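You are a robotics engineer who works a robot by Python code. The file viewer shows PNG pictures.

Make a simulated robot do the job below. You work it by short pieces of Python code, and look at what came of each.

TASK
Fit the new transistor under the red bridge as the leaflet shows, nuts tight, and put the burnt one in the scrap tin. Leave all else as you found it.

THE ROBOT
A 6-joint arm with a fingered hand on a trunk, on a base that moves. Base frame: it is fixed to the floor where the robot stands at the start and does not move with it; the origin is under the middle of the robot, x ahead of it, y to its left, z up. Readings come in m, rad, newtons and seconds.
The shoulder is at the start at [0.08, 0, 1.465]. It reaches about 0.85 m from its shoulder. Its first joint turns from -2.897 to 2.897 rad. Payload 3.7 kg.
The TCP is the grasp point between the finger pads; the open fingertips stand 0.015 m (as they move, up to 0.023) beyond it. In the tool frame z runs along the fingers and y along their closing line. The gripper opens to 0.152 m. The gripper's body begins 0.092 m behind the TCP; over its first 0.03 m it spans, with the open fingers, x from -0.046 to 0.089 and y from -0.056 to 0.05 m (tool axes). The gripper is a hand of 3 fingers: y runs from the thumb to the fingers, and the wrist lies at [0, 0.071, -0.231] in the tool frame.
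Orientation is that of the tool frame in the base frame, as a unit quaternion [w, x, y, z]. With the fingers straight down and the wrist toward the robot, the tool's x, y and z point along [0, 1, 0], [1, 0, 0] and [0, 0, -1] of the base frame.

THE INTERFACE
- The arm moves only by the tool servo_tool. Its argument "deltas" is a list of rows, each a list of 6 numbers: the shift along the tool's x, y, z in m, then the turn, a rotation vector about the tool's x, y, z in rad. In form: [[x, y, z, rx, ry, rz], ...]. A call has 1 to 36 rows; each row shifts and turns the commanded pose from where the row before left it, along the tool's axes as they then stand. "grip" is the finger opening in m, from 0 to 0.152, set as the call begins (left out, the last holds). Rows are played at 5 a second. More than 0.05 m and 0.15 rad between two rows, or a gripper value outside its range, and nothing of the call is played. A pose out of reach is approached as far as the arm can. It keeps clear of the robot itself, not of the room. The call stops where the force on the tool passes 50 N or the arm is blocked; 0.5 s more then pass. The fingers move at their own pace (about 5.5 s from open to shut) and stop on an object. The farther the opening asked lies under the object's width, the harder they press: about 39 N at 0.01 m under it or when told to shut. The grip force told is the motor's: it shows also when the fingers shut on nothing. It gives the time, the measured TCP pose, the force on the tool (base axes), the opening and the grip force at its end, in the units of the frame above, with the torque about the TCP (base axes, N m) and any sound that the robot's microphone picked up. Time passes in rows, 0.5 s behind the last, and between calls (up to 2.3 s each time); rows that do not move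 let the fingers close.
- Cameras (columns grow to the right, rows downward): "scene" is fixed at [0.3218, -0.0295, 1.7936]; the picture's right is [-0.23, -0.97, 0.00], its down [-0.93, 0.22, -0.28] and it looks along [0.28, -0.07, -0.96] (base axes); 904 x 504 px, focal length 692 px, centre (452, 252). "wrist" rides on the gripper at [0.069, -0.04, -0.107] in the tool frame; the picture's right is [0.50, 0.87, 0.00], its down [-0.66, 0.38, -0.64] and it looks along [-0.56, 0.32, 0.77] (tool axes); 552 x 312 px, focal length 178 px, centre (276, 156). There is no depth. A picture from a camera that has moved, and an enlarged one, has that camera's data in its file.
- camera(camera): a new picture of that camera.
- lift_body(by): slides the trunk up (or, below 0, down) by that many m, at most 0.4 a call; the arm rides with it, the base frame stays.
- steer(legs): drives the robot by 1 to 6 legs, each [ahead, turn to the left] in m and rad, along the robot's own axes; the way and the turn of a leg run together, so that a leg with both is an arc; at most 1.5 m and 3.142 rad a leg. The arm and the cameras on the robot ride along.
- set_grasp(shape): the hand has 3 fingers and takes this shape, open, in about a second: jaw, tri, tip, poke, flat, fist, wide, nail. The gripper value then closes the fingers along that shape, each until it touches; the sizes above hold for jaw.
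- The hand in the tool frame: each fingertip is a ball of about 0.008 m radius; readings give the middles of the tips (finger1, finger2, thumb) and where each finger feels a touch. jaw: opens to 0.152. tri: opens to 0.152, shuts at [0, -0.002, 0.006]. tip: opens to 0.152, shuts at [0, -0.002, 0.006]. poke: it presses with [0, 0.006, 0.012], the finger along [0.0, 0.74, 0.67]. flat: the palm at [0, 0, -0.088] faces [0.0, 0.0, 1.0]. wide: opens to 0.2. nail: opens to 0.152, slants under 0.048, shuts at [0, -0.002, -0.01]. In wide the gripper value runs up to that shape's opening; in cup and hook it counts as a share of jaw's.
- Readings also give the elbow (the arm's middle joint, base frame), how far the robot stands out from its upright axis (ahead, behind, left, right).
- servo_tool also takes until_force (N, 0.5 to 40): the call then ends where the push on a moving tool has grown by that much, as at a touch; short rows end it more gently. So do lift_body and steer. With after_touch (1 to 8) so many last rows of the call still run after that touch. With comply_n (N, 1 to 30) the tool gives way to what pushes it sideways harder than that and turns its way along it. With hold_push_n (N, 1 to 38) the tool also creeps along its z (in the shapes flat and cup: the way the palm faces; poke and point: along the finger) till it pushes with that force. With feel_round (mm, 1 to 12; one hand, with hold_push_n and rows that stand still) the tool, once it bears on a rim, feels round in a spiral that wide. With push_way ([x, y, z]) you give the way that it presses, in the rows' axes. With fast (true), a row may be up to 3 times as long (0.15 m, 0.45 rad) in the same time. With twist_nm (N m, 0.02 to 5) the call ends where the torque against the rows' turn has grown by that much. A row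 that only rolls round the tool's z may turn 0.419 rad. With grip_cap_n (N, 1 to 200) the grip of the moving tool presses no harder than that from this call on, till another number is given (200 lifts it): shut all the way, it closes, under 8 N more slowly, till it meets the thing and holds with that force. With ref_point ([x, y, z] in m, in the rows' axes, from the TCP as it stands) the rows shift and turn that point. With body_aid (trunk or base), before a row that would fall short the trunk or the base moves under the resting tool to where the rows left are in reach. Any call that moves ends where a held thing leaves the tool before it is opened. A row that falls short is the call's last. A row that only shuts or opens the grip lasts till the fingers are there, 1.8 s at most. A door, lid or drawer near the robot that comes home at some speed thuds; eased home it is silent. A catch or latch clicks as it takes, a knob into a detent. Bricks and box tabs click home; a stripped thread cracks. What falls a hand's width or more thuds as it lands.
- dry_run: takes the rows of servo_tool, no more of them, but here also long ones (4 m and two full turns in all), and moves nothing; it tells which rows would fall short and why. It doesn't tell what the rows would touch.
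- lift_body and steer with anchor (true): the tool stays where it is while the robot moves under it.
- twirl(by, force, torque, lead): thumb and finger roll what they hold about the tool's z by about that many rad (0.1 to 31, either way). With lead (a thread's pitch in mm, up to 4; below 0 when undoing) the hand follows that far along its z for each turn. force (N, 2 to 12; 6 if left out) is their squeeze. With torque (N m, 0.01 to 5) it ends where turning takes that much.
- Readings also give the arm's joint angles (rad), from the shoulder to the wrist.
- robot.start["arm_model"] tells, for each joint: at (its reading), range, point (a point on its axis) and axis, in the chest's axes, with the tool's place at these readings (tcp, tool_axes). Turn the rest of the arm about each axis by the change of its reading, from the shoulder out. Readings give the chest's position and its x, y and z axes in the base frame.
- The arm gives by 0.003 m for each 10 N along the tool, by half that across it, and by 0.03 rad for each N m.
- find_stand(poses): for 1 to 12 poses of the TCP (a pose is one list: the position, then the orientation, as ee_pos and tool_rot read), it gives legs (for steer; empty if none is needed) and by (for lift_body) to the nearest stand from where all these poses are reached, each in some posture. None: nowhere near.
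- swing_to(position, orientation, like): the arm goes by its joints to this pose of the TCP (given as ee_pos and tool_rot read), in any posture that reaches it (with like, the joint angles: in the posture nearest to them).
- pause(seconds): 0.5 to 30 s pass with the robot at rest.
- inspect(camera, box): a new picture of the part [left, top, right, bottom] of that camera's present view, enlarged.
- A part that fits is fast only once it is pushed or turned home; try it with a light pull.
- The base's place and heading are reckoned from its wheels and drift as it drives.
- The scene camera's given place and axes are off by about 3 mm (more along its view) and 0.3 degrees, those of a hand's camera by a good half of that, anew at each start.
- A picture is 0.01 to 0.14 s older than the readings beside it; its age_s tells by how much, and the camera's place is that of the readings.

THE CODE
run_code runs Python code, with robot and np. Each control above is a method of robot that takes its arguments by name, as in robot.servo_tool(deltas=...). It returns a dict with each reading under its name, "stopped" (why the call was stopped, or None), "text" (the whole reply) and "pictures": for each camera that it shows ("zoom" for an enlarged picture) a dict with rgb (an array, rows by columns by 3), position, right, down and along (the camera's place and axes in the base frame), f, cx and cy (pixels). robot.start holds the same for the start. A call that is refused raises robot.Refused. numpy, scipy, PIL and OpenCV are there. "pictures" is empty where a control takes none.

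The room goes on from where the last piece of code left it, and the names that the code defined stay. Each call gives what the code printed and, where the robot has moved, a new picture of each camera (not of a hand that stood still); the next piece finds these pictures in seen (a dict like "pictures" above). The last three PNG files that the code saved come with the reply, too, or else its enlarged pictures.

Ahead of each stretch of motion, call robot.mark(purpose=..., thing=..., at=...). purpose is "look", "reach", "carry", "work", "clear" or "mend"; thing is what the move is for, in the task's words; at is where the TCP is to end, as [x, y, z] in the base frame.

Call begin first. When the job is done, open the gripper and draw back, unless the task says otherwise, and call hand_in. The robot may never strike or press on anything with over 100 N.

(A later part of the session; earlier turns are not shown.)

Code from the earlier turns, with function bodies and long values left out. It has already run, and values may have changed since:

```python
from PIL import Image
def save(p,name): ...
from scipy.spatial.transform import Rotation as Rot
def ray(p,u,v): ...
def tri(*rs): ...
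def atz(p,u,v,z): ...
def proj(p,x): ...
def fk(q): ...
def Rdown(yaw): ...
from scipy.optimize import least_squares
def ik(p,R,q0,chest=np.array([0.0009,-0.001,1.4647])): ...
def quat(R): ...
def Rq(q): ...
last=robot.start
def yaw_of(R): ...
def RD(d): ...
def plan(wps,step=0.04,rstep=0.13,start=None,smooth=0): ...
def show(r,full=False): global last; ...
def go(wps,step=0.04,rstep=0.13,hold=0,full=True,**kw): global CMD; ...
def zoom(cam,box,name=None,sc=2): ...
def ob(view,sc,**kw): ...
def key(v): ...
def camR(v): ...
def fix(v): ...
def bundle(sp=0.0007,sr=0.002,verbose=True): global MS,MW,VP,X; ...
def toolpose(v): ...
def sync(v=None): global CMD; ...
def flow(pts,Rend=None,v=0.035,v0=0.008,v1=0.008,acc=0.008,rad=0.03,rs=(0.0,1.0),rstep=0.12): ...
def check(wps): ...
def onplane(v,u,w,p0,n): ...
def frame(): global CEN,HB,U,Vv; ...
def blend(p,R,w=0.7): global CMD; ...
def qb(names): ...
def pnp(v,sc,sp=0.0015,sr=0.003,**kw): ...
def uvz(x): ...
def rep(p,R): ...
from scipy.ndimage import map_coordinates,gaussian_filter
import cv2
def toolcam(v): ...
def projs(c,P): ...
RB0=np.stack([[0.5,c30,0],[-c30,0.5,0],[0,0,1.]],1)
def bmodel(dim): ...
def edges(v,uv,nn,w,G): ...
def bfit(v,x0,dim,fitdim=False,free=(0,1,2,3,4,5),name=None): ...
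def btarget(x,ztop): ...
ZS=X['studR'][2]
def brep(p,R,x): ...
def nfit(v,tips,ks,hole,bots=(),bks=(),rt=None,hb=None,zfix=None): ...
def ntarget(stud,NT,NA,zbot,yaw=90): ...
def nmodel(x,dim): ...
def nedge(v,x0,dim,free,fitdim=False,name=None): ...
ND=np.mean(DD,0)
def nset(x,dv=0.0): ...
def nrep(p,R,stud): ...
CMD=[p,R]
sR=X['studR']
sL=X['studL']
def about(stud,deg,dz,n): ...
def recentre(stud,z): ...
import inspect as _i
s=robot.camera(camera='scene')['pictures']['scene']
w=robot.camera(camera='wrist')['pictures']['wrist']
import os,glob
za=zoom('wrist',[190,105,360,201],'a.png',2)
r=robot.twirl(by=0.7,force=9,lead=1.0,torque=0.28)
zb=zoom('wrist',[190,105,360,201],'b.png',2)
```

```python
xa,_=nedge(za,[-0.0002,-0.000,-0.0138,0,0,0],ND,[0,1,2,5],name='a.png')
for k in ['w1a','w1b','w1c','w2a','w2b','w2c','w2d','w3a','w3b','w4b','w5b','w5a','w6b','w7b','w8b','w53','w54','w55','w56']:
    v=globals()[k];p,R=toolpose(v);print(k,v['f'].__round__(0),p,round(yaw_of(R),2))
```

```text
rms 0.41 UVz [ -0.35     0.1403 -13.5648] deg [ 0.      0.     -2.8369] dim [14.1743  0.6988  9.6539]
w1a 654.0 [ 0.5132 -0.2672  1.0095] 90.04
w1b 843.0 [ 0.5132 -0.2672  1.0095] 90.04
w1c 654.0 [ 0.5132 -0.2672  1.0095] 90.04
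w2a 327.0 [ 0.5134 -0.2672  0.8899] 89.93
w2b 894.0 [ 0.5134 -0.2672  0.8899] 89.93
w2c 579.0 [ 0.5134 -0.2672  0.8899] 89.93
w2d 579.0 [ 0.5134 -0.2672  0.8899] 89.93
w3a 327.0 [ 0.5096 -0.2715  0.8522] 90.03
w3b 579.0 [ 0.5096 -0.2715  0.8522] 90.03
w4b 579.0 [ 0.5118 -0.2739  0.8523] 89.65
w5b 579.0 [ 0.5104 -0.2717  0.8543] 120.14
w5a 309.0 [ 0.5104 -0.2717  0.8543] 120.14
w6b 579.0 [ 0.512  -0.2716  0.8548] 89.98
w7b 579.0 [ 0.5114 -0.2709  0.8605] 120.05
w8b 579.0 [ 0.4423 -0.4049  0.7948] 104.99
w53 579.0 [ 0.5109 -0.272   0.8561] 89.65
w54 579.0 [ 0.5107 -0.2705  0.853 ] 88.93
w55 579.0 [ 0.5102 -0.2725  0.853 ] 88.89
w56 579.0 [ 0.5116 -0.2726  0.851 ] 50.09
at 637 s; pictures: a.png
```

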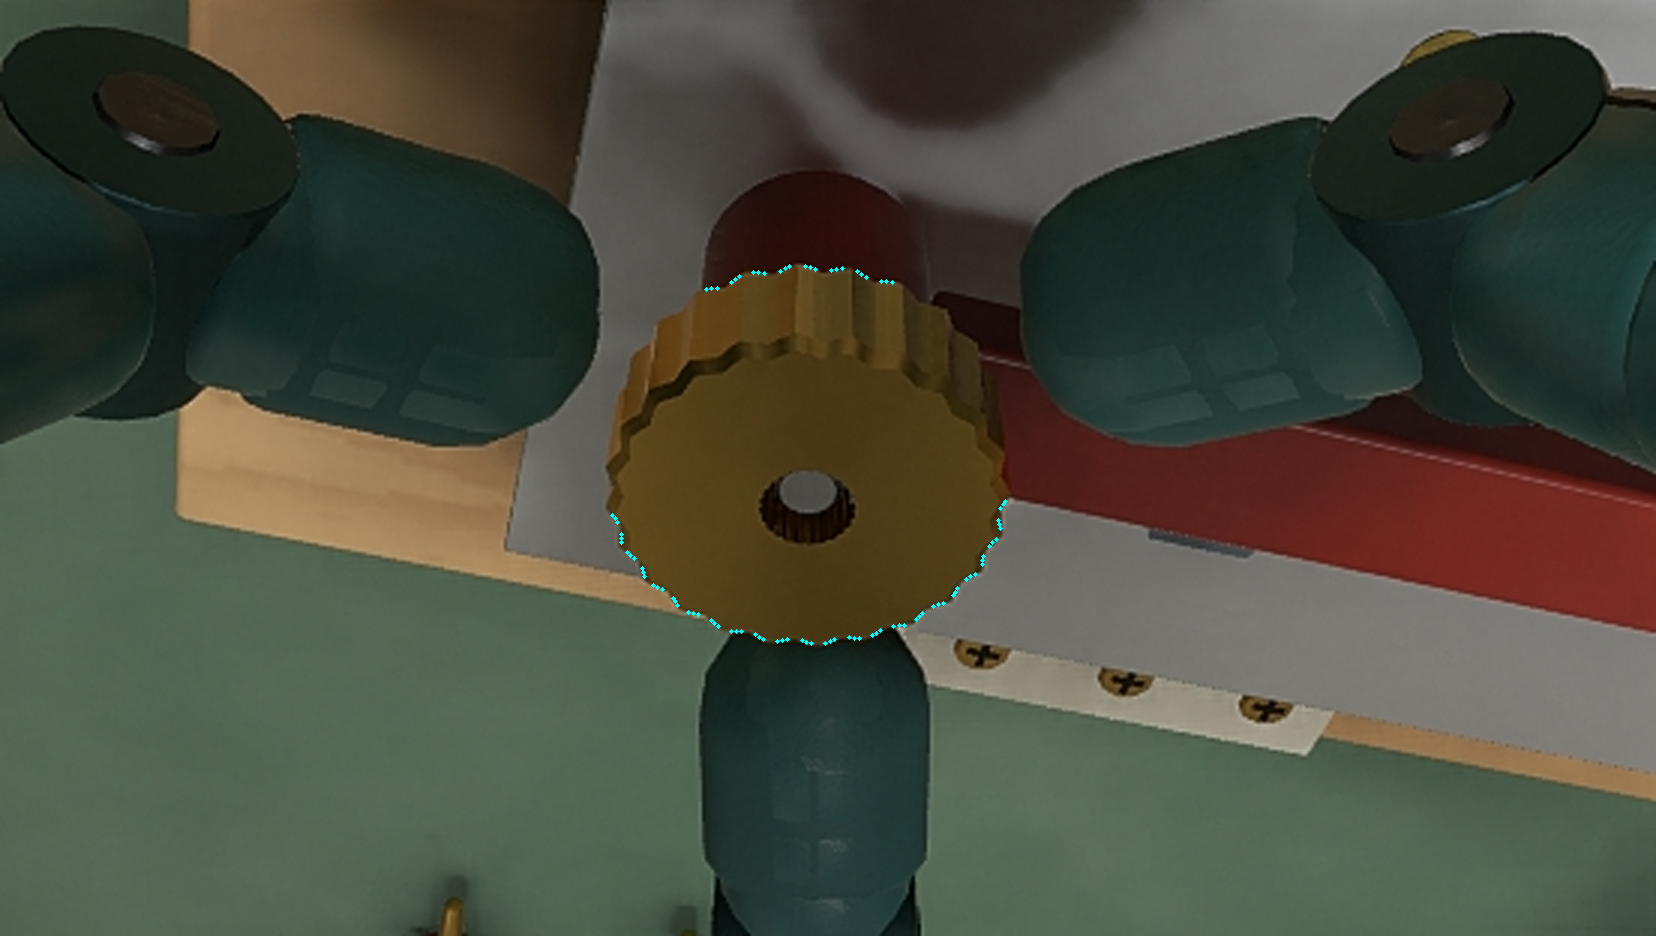

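```python
def depthfit(v,x,name=None,d0=0.0021):
    c=toolcam(v);im=v['rgb'].astype(float);sc=v['f']/579
    lum=im[...,0]*0.5+im[...,1]*0.5; bl=im[...,2]
    R=Rot.from_rotvec([x[3],x[4],0]).as_matrix()
    def circ(r,z,ang,off):
        P=np.stack([r*np.sin(ang)+off[0],r*np.cos(ang)+off[1],np.full_like(ang,z)],1)
        return projs(c,(P@R.T+x[:3])@RB0.T)
    ah=np.radians(np.linspace(-115,115,47));as_=np.radians(np.linspace(-90,90,37))
    q=np.array([0,0,0.0033,0.0021,d0])
    def model(q):
        out=[]
        for r,z,a in ((q[2],0,ah),(q[3],q[4],as_)):
            p=circ(r,z,a,q[:2]);t=circ(r,z,a+0.01,q[:2])-p;n=np.stack([-t[:,1],t[:,0]],1);n/=np.linalg.norm(n,axis=1)[:,None]
            n*=np.sign((n*(circ(r*1.05,z,a,q[:2])-p)).sum(1))[:,None];out.append((p,n))
        return out
    for w_ in (3,2,1.5,1.5):
        T=[]
        for (p,n),ch,sg in zip(model(q),(lum,bl),(1,-1)):
            ts=np.arange(-w_*sc,w_*sc+.001,0.02);pp=p[:,None]+ts[None,:,None]*n[:,None]-0.5
            g=sg*np.gradient(map_coordinates(gaussian_filter(ch,0.6),[pp[...,1],pp[...,0]],order=3),axis=1)
            T.append((p+ts[g.argmax(1)][:,None]*n,n))
        f=lambda q:np.concatenate([((m[0]-t[0])*t[1]).sum(1) for m,t in zip(model(q),T)])
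        s_=least_squares(f,q,x_scale=1e-3,loss='soft_l1',f_scale=0.15);q=s_.x
    print('  depth fit rms %.2f'%np.sqrt(np.mean(s_.fun**2)),'off,rh,rs,d mm',(q*1000).round(3),' d at fixed radii %.3f'%((q[4]+((q[2]-0.0034)-(q[3]-0.0021))*0.093/0.08)*1000))
    if name:
        o=cv2.resize(v['rgb'],None,fx=8,fy=8,interpolation=cv2.INTER_CUBIC)
        for p,n in model(q):
            for a in p: cv2.circle(o,(int(a[0]*8),int(a[1]*8)),2,(0,255,255),-1)
        cc=(model(q)[0][0].mean(0)*8).astype(int);Image.fromarray(o[cc[1]-300:cc[1]+300,cc[0]-350:cc[0]+350]).save(name)
    return q
def nutstate(v,stud,ztop=0.8662,name=None,d0=0.0021):
    p,R=toolpose(v);x=np.r_[RB0.T@R.T@(np.array([stud[0],stud[1],ztop])-p),0,0,0]
    a=RB0.T@R.T@np.array([0,0,-1.]);x[3],x[4]=-a[1],a[0]
    x,_=nedge(v,x,ND,[0,1,2,5]);print('  world phase (clockwise +) %.2f'%((np.degrees(x[5])-yaw_of(R))%15))
    return x,depthfit(v,x,name,d0)
for k,nm in (('w3b','a.png'),('w56',None),('za','b.png'),('zb','c.png')):
    print(k);nutstate(globals()[k],sR,name=nm)
```

```text
w3b
rms 0.38 UVz [ -0.9575   0.6224 -13.7779] deg [-0.2854  0.0444 -0.4141] dim [14.1743  0.6988  9.6539]
  world phase (clockwise +) 14.56
  depth fit rms 0.13 off,rh,rs,d mm [ 0.007 -0.053  3.321  2.046  1.985]  d at fixed radii 1.957
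w56
rms 0.68 UVz [ -0.3077  -0.9133 -14.7872] deg [0.6585 1.6385 1.826 ] dim [14.1743  0.6988  9.6539]
  world phase (clockwise +) 11.74
  depth fit rms 0.15 off,rh,rs,d mm [-0.179 -0.003  3.326  2.033  1.9  ]  d at fixed radii 1.892
za
rms 0.4 UVz [ -0.3456   0.1679 -13.5124] deg [-0.1575 -0.027  -2.8387] dim [14.1743  0.6988  9.6539]
  world phase (clockwise +) 12.07
  depth fit rms 0.26 off,rh,rs,d mm [-0.005 -0.074  3.311  2.022  1.875]  d at fixed radii 1.862
zb
rms 0.56 UVz [ -0.2121   0.0818 -13.7222] deg [ 0.1938 -0.0113  7.5695] dim [14.1743  0.6988  9.6539]
  world phase (clockwise +) 2.69
  depth fit rms 0.14 off,rh,rs,d mm [-0.164  0.014  3.348  2.046  1.933]  d at fixed radii 1.935
at 637 s; pictures: a.png, b.png, c.png
```

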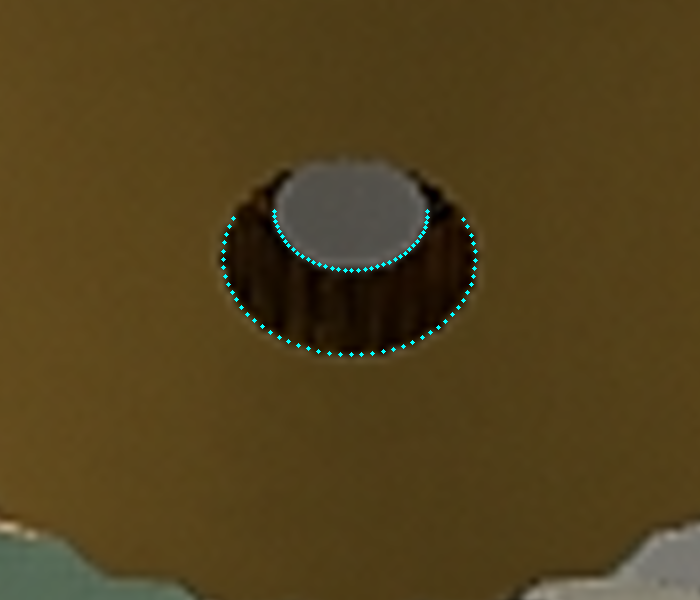

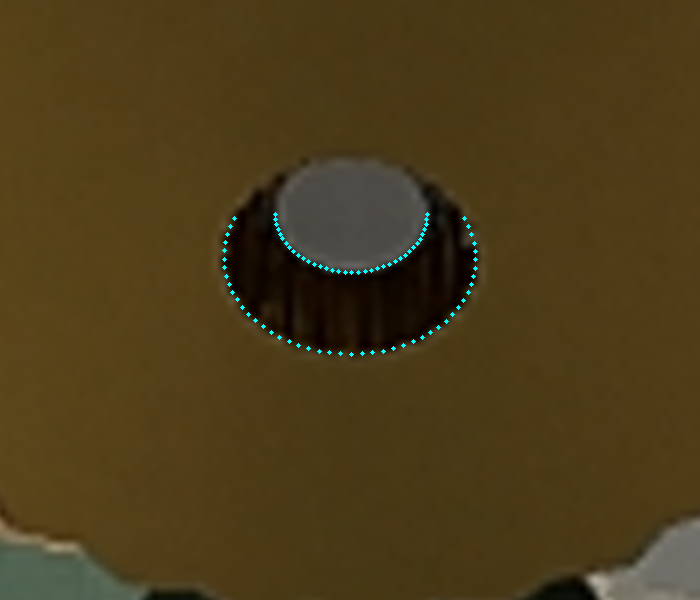

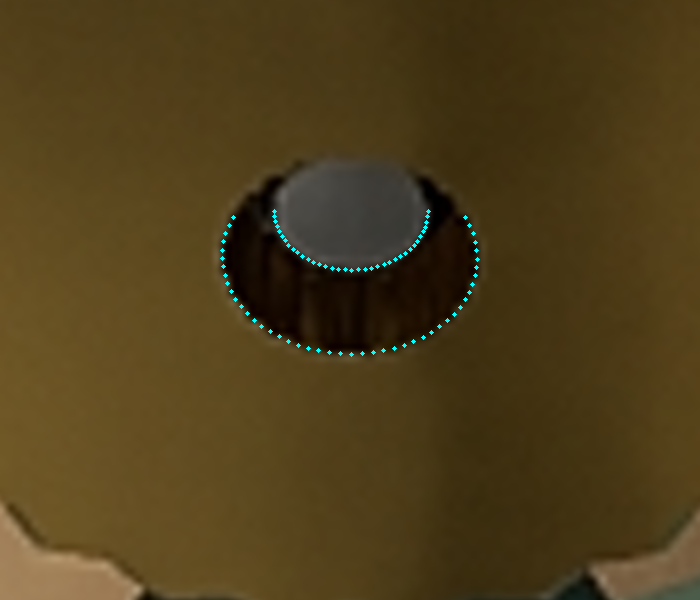

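```python
zs=zoom('scene',[677,334,737,368],'a.png',1)
print(projs(fix(zs),np.array([[0.3802,-0.4262,0.7967]])))
sync()
wp=flow([(CMD[0][0],CMD[0][1],0.89),(0.44,-0.356,0.885),(0.3802,-0.4262,0.84),(0.3802,-0.4262,0.803)],97,rs=(0.12,0.85))
check(wp);print(len(wp))
```

```text
[[455.438  244.0148]]
rows 13 worst 0.0 qmin [ 0.4317  0.5086  0.      0.901  -0.7195 -1.8678 -2.5367] qmax [ 0.8848  0.757   0.      1.3412 -0.384  -1.0788 -1.4173]
13
at 637 s; pictures: a.png
```

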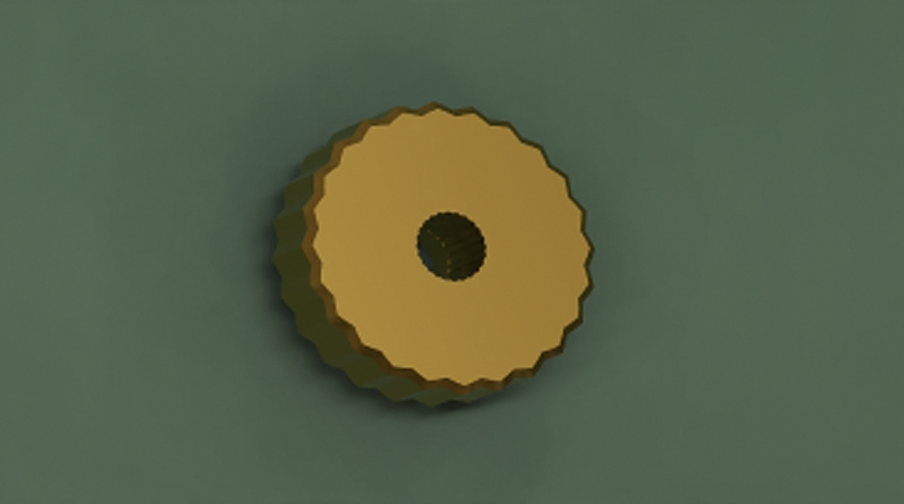

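```python
nL=atz(fix(zs),451.5,246.5,0.7967);print(nL)
wp=flow([(CMD[0][0],CMD[0][1],0.895),(0.44,-0.356,0.885),(nL[0],nL[1],0.84),(nL[0],nL[1],0.803)],97,rs=(0.12,0.85),v=0.03)
robot.mark(purpose='reach',thing='left nut',at=[float(nL[0]),float(nL[1]),0.781])
go(wp,grip=0.038,hold=1,full=False)
w57=zoom('wrist',[190,90,360,186],'a.png',2)
print(projs(fix(w57),nL[None])*2, toolpose(w57)[0])
```

```text
[ 0.3801 -0.4257  0.7967]
>> t 639.5 pos [ 0.3788 -0.4258  0.8044] yaw 97.22 z [-0.0061  0.0016 -1.    ] cmd-meas mm [ 1.2579  0.0549 -1.4   ] F [1.0, 0.4, 0.2] w 0.0367 ff 0.1 stop None
[[536.9847 316.6168]] [ 0.3798 -0.4249  0.805 ]
at 639 s; pictures: scene, wrist, a.png
```

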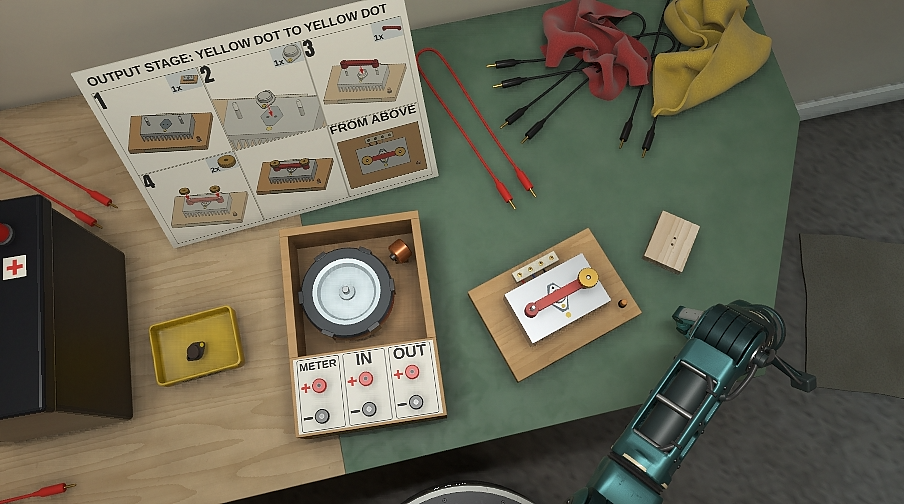

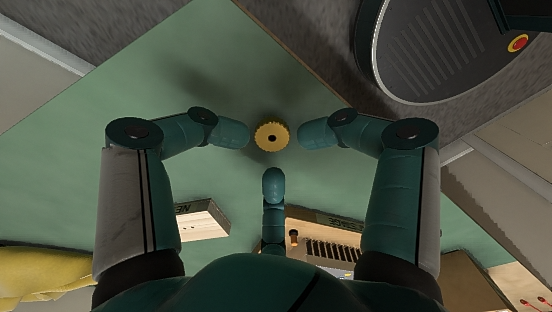

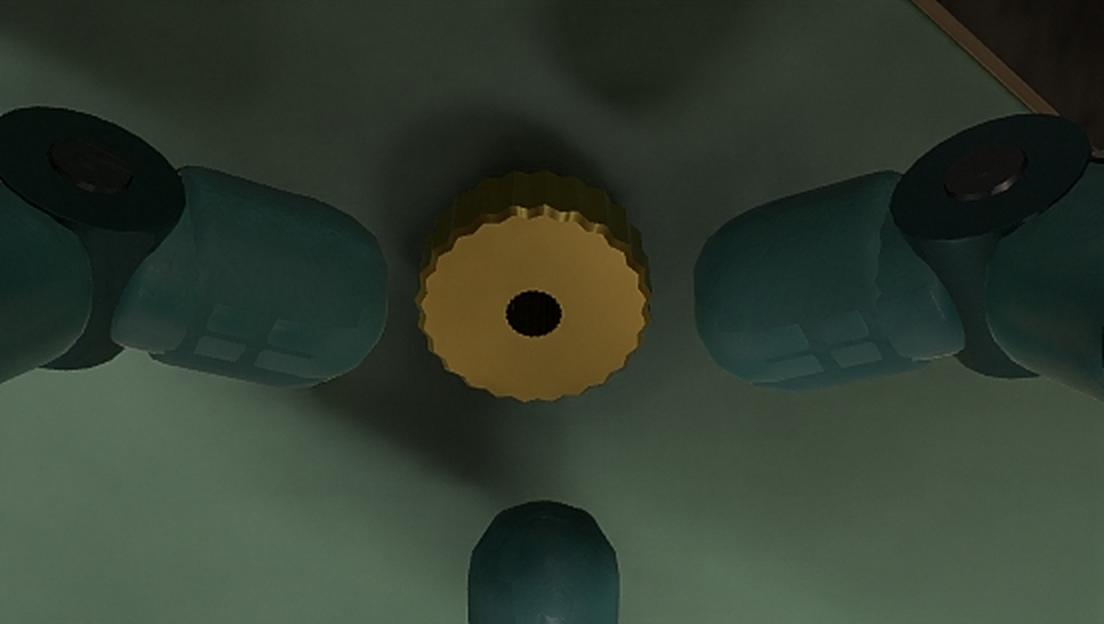

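```python
s11=zoom('scene',[500,255,620,339])
o=cv2.resize(s11['rgb'],None,fx=2,fy=2,interpolation=cv2.INTER_CUBIC)
for k,P in X.items():
    q=projs(fix(s11),np.array(P)[None])[0]*2;cv2.circle(o,(int(q[0]),int(q[1])),3,(0,255,255),-1)
Image.fromarray(o).save('b.png')
n2=atz(fix(w57),533.5/2,313.5/2,0.7967);print(n2)
g=(n2+nL)/2
r=go([((g[0],g[1],0.786),97,0.005),((g[0],g[1],0.777),97,0.001)],until_force=2.5,full=False)
w58=zoom('wrist',[190,105,360,201],'a.png',2);print(toolpose(w58)[0])
```

```text
[ 0.3799 -0.4263  0.7967]
>> t 642.9 pos [ 0.3801 -0.4262  0.7791] yaw 97.22 z [-0.004  -0.0003 -1.    ] cmd-meas mm [-0.0961  0.1562 -2.1   ] F [0.6, 0.3, 0.8] w 0.0371 ff 0.0 stop stopped in row 13: the force on the tool changed by as much as was asked; the commanded pose now lies on the row's line, as far along as the tool got
[ 0.3815 -0.4244  0.7799]
at 643 s; pictures: scene, wrist, b.png, a.png
```

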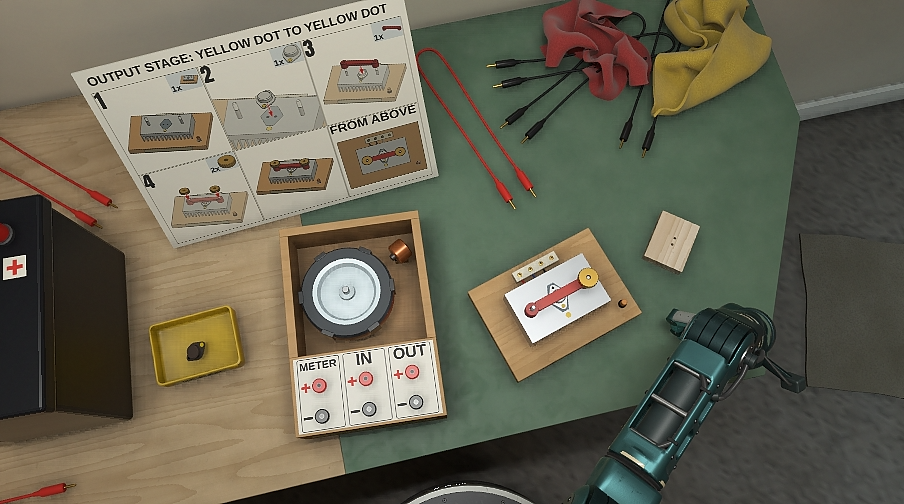

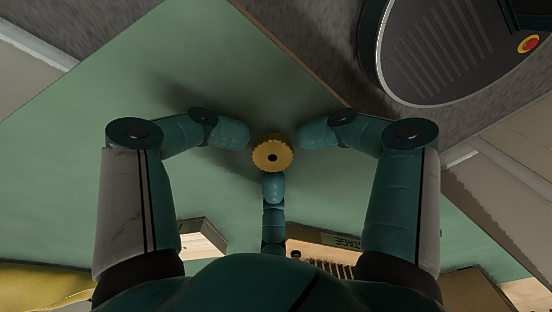

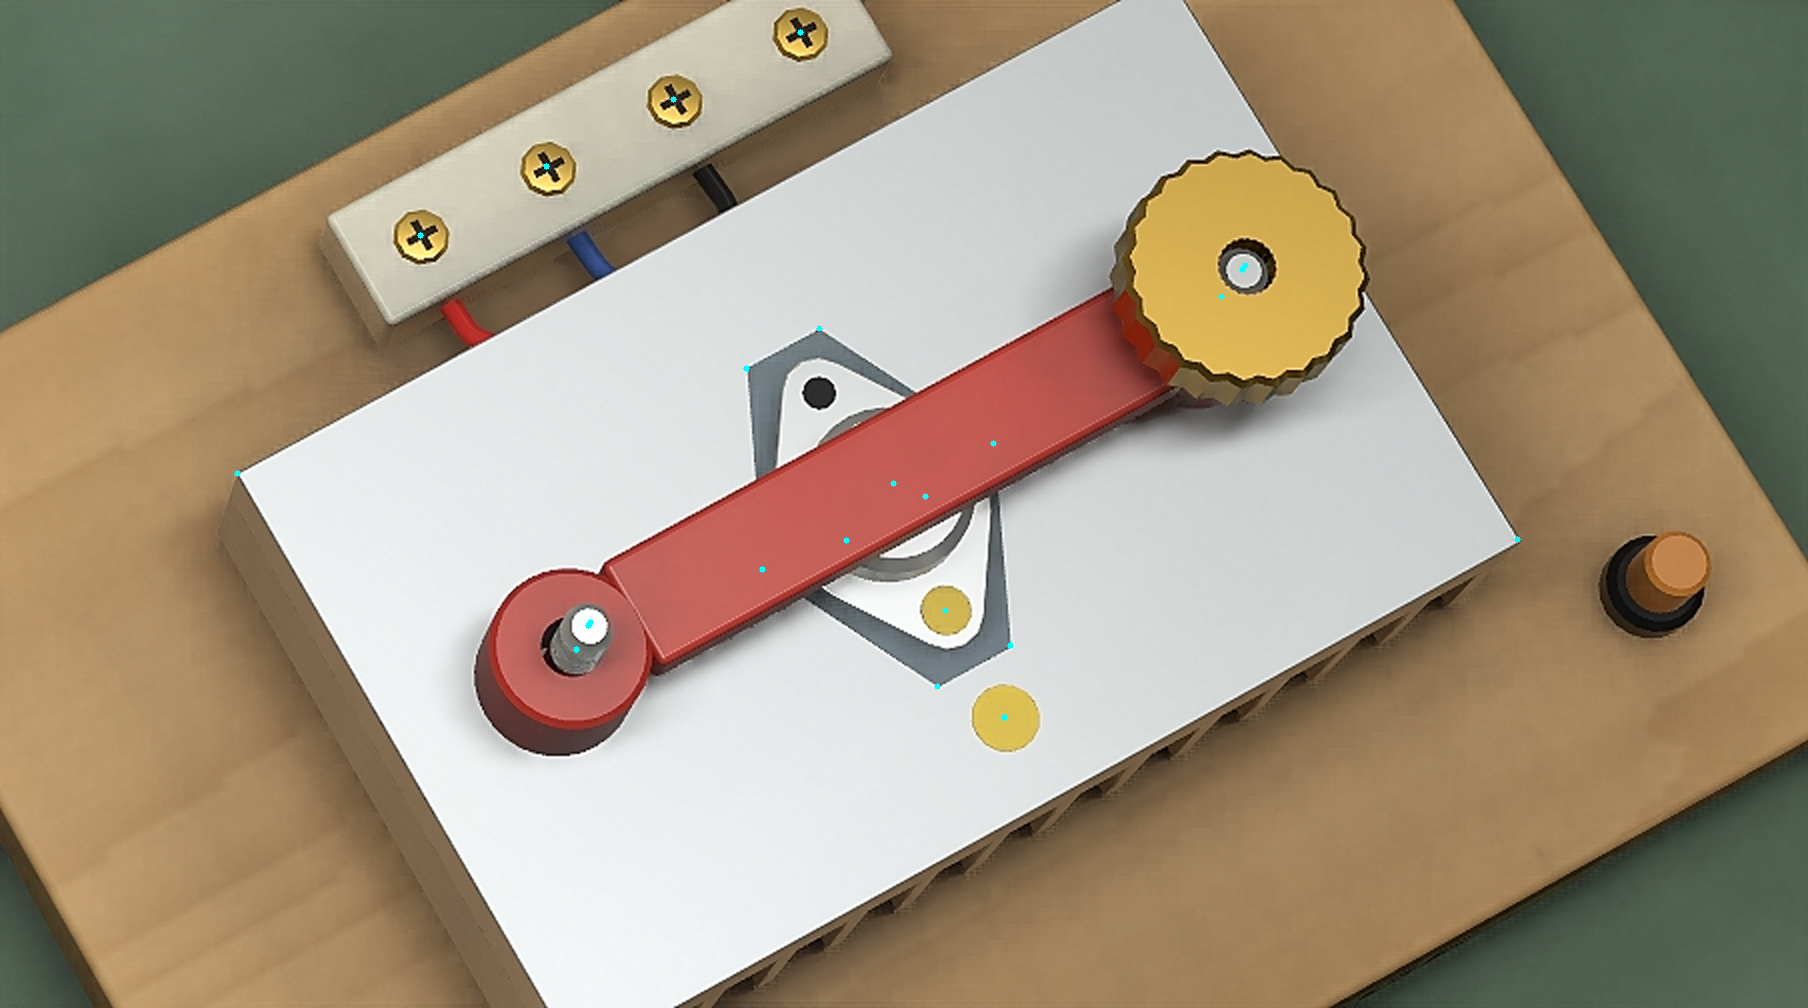

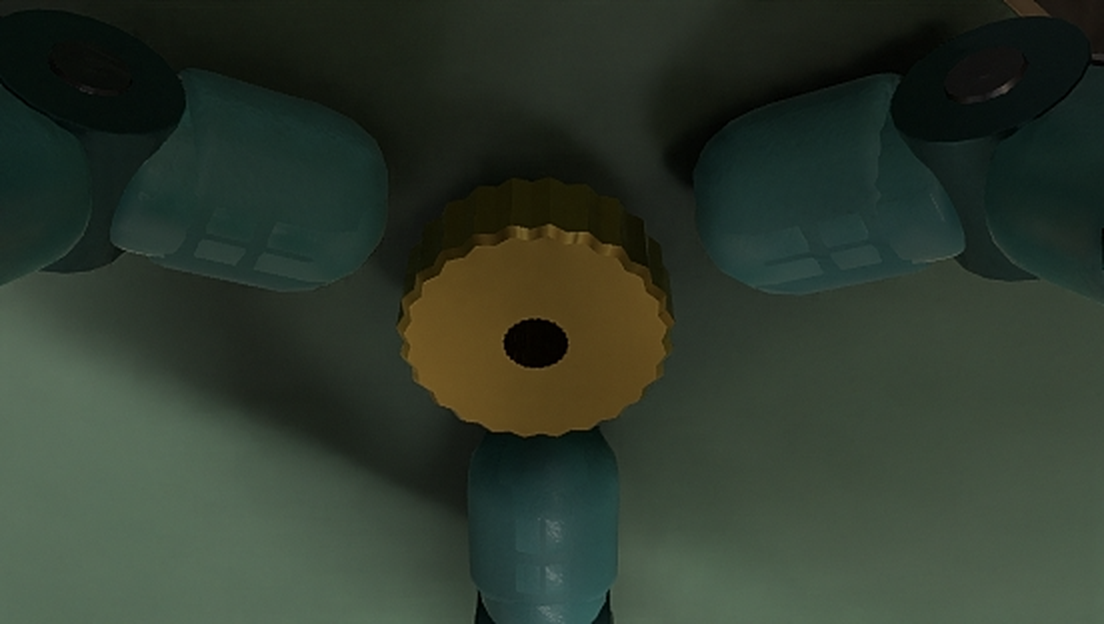

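```python
robot.mark(purpose='reach',thing='left nut',at=[float(CMD[0][0]),float(CMD[0][1]),0.781])
r=go([(CMD[0]+[0,0,0.0012],None)],hold=9,grip=0.0,grip_cap_n=8)
w59=zoom('wrist',[220,120,330,182]);print(toolpose(w59)[0])
x59,_=nedge(w59,[-0.0004,-0.002,-0.016,0,0,0],ND,range(6),name='a.png')
```

```text
t: 644.9
ee_pos: [0.3803, -0.425, 0.7787]
tool_rot: [-0.003, -0.063, 0.998, 0.0]
wrist_force: [-0.2, 0.5, 0.3]
mean force: [0.1, -0.03, 0.06]
ft_torque: [-0.02, -0.02, 0.03]
width: 0.0245
finger_force: 7.8
shape: nail
fingertips: [[0.0182, 0.0095, -0.0114], [-0.0159, 0.0099, -0.0114], [0.0, -0.0207, -0.0117]]
touch: [[0.0115, 0.0082, -0.0109], [-0.0119, 0.0062, -0.0108], [0.0016, -0.0142, -0.0112]]
joint angles: [0.883, 0.518, 0.0, 1.051, -0.422, -0.998, -2.454]
elbow: [0.2065, -0.1551, 1.0463]
joints allow a turn about the tool's z of: [0.873, -0.349]
trunk travel left (down, up): [-0.686, 0.154]
robot x, y, heading: [0.0006, -0.003, -0.0]
stands out: [0.447, 0.268, 0.304, 0.503]
chest position: [-0.0003, 0.0002, 1.3258]
chest axes: [[1.0, 0.0, -0.0001], [0.0, 1.0, 0.0001], [0.0001, -0.0001, 1.0]]
>> t 644.9 pos [ 0.3803 -0.425   0.7787] yaw 97.22 z [-0.006  -0.0004 -1.    ] cmd-meas mm [ 0.5164 -0.3097  1.9972] F [-0.2, 0.5, 0.3] w 0.0245 ff 7.8 stop None
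[ 0.3811 -0.4242  0.7796]
rms 0.51 UVz [  0.086   -1.6036 -16.9464] deg [-0.8552 -0.7955 -6.4607] dim [14.1743  0.6988  9.6539]
at 645 s; pictures: scene, wrist, a.png
```

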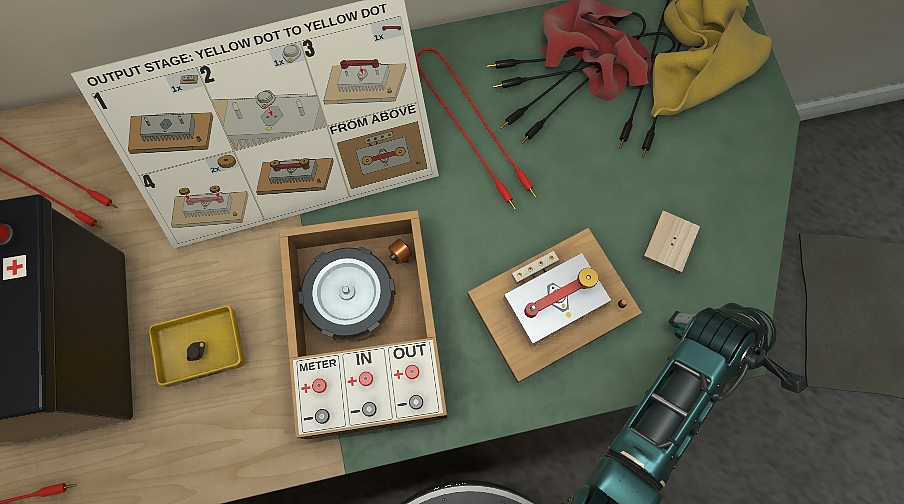

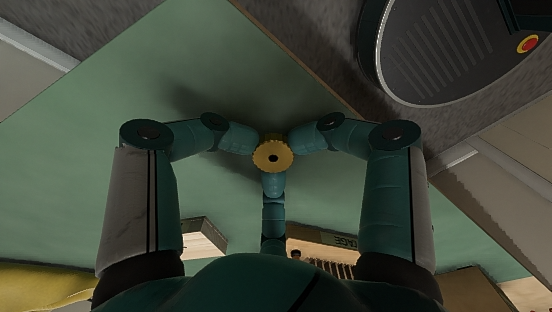

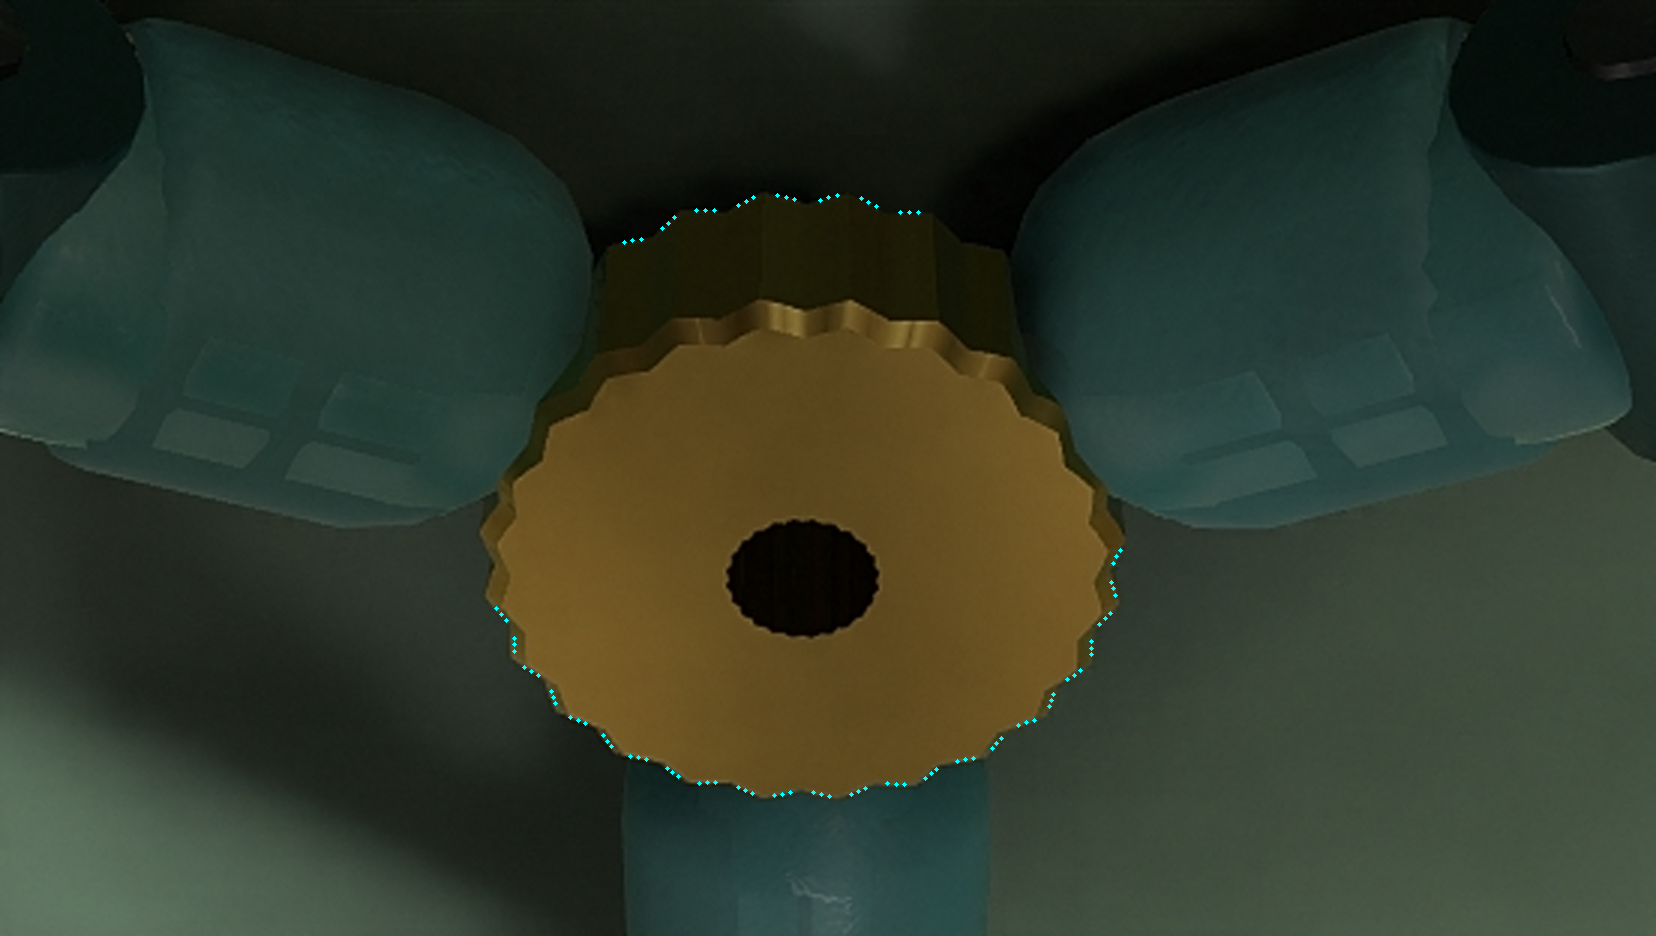

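```python
NT,NA=nset(x59);NA=np.array([0,0,1.])
g,Rg=ntarget(sL,NT,NA,ZS+0.006);print(g)
wp=flow([(CMD[0][0],CMD[0][1],0.835),(0.405,-0.37,0.893),(g[0],g[1],0.897),g],Rg,v=0.03,v0=0.006,v1=0.004,acc=0.005,rs=(0.1,0.85))
check(wp)
robot.mark(purpose='carry',thing='left nut',at=[float(g[0]),float(g[1]),0.852])
r=go(wp,hold=2)
w60=zoom('wrist',[220,120,330,182]);print(toolpose(w60)[0])
x60,_=nedge(w60,x59,ND,range(6),name='a.png')
w60b=zoom('wrist',[190,10,510,191],'b.png',3)
NT,NA=nset(x60);nrep(*toolpose(w60),sL);nrep(np.array(last['ee_pos']),toolpose(w60)[1],sL)
for k in ['dot','cFR','cFL','cBR','cBL','m1','m2','m3','m4','studR','bFL','bBL','s1','s2','s3']:
    print(k,projs(fix(w60b),np.array(X[k])[None])[0]*3)
```

```text
[ 0.4889 -0.1866  0.868 ]
rows 18 worst 0.0 qmin [ 0.2768  0.4188  0.      1.0779 -0.6804 -1.7644 -2.5248] qmax [ 0.8815  0.5162  0.      1.6479 -0.391  -1.0224 -2.0359]
t: 649.4
ee_pos: [0.4885, -0.1882, 0.8674]
tool_rot: [0.0, -0.001, 1.0, 0.002]
wrist_force: [0.0, -0.6, 0.4]
mean force: [0.15, 0.06, -0.62]
ft_torque: [0.0, -0.04, 0.01]
width: 0.0245
finger_force: 5.0
shape: nail
fingertips: [[0.0183, 0.0096, -0.0096], [-0.0171, 0.0095, -0.0101], [0.0002, -0.0189, -0.0101]]
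touch: [[0.011, 0.0078, -0.0112], [-0.0119, 0.0062, -0.0099], [0.001, -0.0136, -0.0107]]
joint angles: [0.281, 0.415, 0.0, 1.557, -0.668, -1.707, -2.039]
elbow: [0.2443, -0.0468, 1.0285]
joints allow a turn about the tool's z of: [0.524, -0.873]
trunk travel left (down, up): [-0.686, 0.154]
robot x, y, heading: [0.0006, -0.003, -0.0]
stands out: [0.558, 0.268, 0.304, 0.304]
chest position: [-0.0003, 0.0003, 1.3258]
chest axes: [[1.0, 0.0, -0.0001], [0.0, 1.0, 0.0001], [0.0001, -0.0001, 1.0]]
>> t 649.4 pos [ 0.4885 -0.1882  0.8674] yaw 90.11 z [-0.     0.004 -1.   ] cmd-meas mm [0.3689 1.6434 0.5791] F [0.0, -0.6, 0.4] w 0.0245 ff 5.0 stop None
[ 0.4886 -0.1866  0.8663]
rms 0.62 UVz [ -0.0511  -1.1862 -16.2804] deg [-0.3266 -0.0277 -6.6482] dim [14.1743  0.6988  9.6539]
hub bottom - stud tip mm [0.21 0.08 3.78] axis [ 0.0073  0.0063 -1.    ]
hub bottom - stud tip mm [ 0.14 -1.52  4.88] axis [ 0.0073  0.0063 -1.    ]
dot [186.9936 331.7277]
cFR [-333.6603  100.4682]
cFL [638.9114 375.3735]
cBR [-213.0777  629.727 ]
cBL [486.5527 771.0137]
m1 [192.6991 633.2956]
m2 [134.3548 620.4931]
m3 [148.2692 371.4719]
m4 [217.4965 389.1586]
studR [-228.6615  539.9602]
bFL [925.0467 154.1433]
bBL [592.8953 815.8767]
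s1 [296.406  743.0823]
s2 [214.6739 727.0741]
s3 [130.2458 709.8439]
at 649 s; pictures: scene, wrist, a.png, b.png
```

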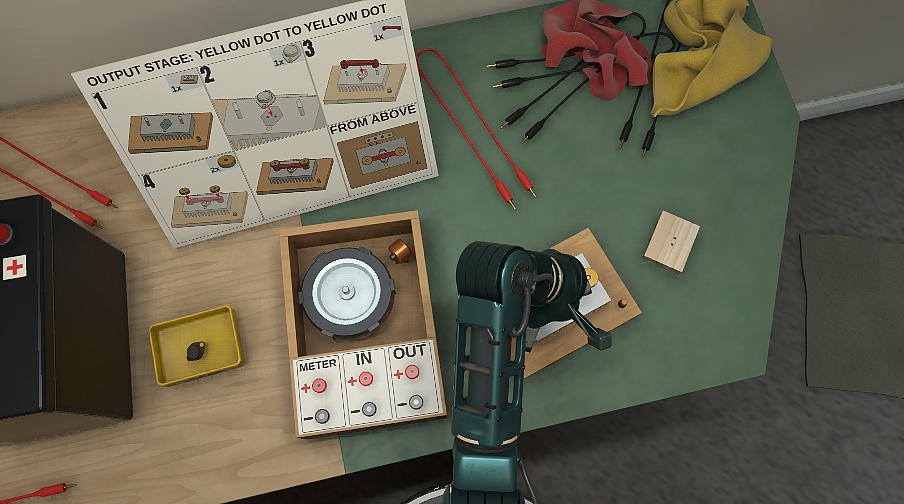

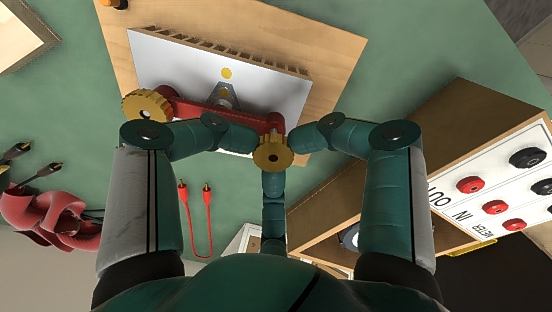

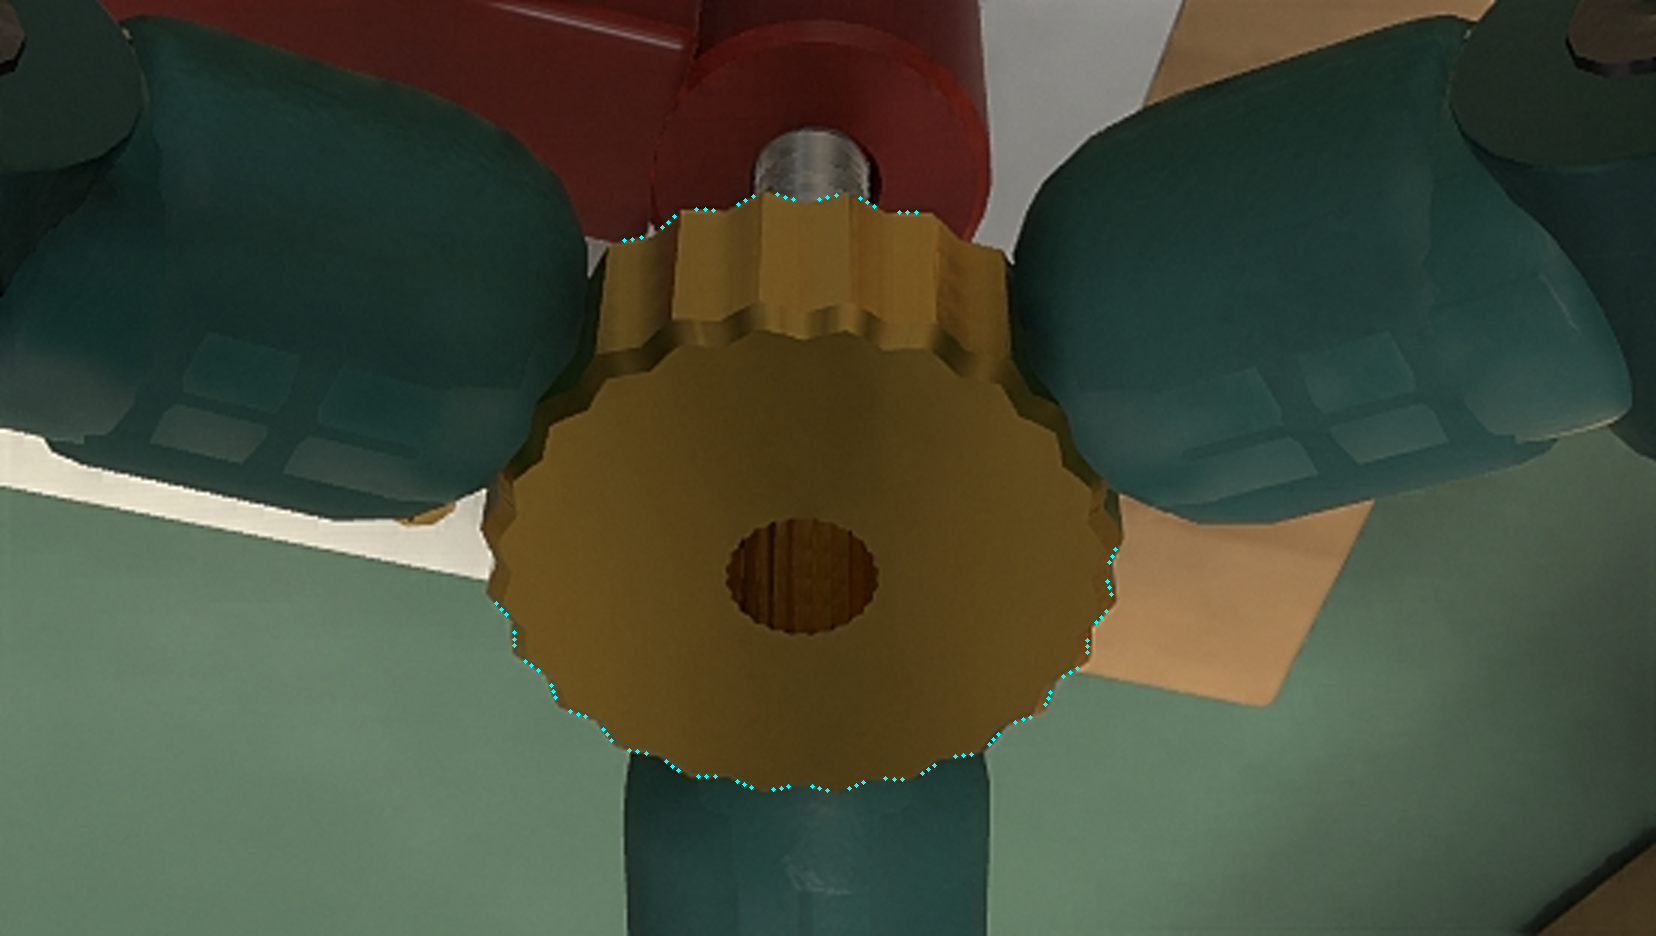

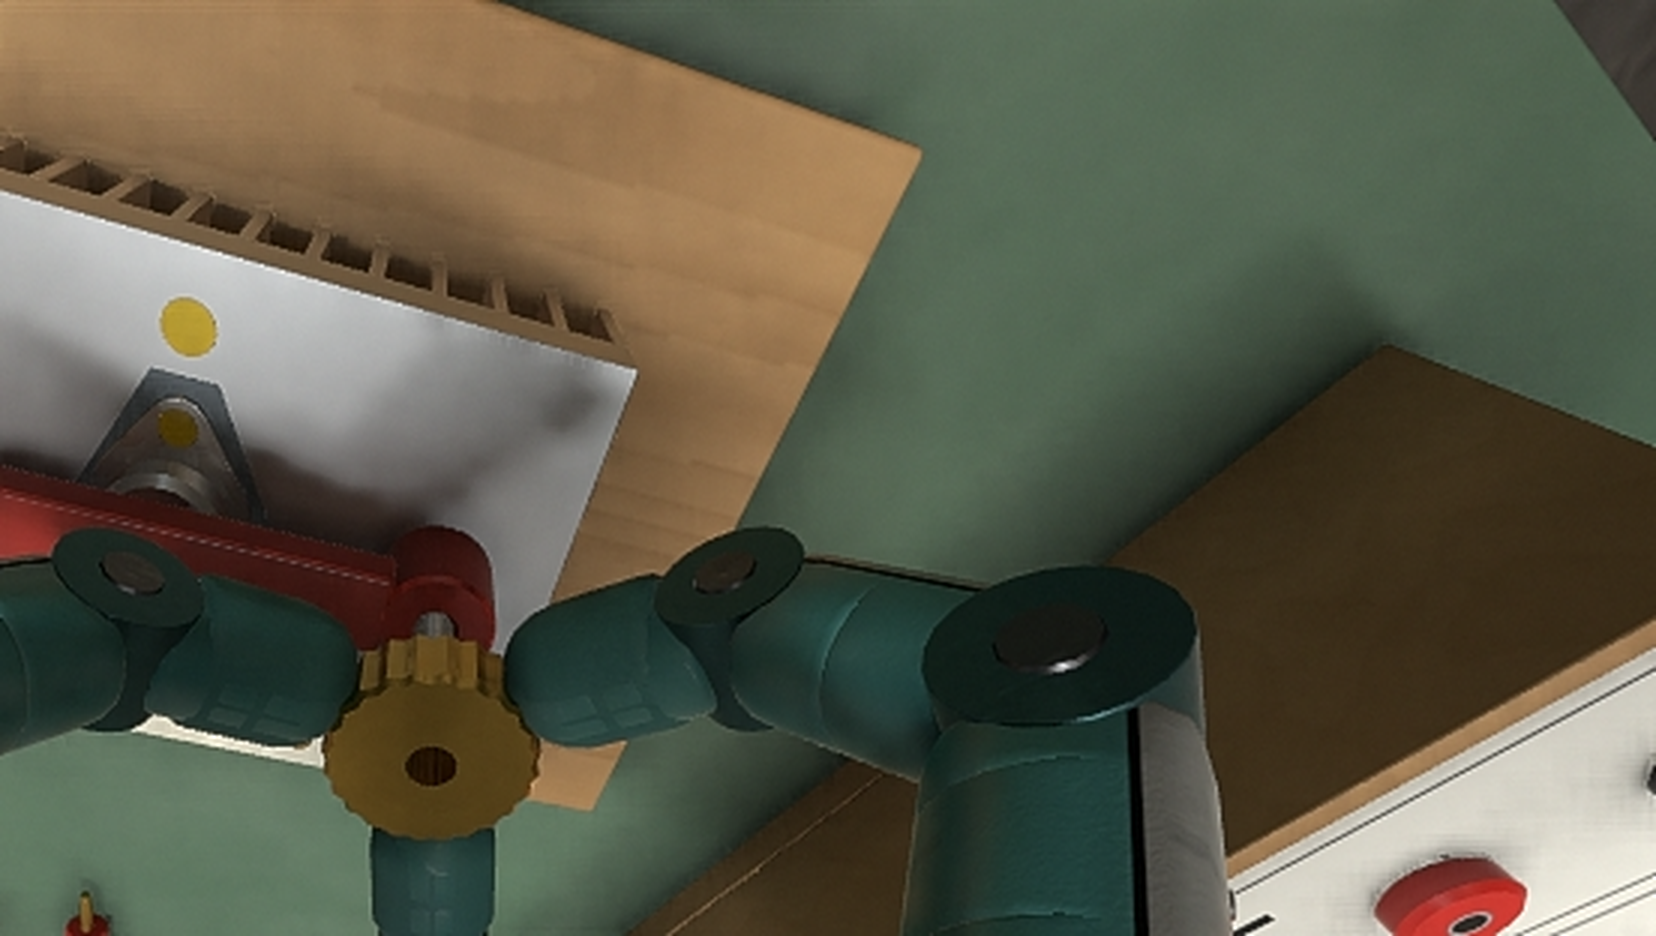

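```python
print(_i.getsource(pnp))
o=pnp(w60b,3,dot=(188.5,326.5),cFL=(637,371),m3=(150,368),m4=(219,386),bFL=(922,151),bBL=(593,811))
print(o)
w60c=zoom('wrist',[100,10,380,168],'b.png',3)
for k in ['dot','cFR','cFL','m3','m4','studR','bFL','bBL']:
    print(k,projs(fix(w60c),np.array(X[k])[None])[0]*3)
```

```text
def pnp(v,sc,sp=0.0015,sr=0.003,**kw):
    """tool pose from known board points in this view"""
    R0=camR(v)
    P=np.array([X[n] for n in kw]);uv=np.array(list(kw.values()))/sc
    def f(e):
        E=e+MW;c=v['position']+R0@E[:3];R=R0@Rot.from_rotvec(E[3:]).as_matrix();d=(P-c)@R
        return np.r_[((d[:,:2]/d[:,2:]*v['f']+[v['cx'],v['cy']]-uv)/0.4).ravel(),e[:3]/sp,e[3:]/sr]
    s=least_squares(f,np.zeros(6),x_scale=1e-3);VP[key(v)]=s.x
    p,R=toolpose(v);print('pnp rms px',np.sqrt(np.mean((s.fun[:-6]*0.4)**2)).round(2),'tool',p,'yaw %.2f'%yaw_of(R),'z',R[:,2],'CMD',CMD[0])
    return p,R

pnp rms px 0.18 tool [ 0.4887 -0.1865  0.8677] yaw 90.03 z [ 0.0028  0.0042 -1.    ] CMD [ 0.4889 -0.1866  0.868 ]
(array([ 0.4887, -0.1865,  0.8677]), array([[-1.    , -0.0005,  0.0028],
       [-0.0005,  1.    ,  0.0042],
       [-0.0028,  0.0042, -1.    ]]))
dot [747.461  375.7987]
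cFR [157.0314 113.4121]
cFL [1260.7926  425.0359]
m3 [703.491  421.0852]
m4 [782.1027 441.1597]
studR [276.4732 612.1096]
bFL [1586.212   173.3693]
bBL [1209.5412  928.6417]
at 649 s; pictures: b.png
```

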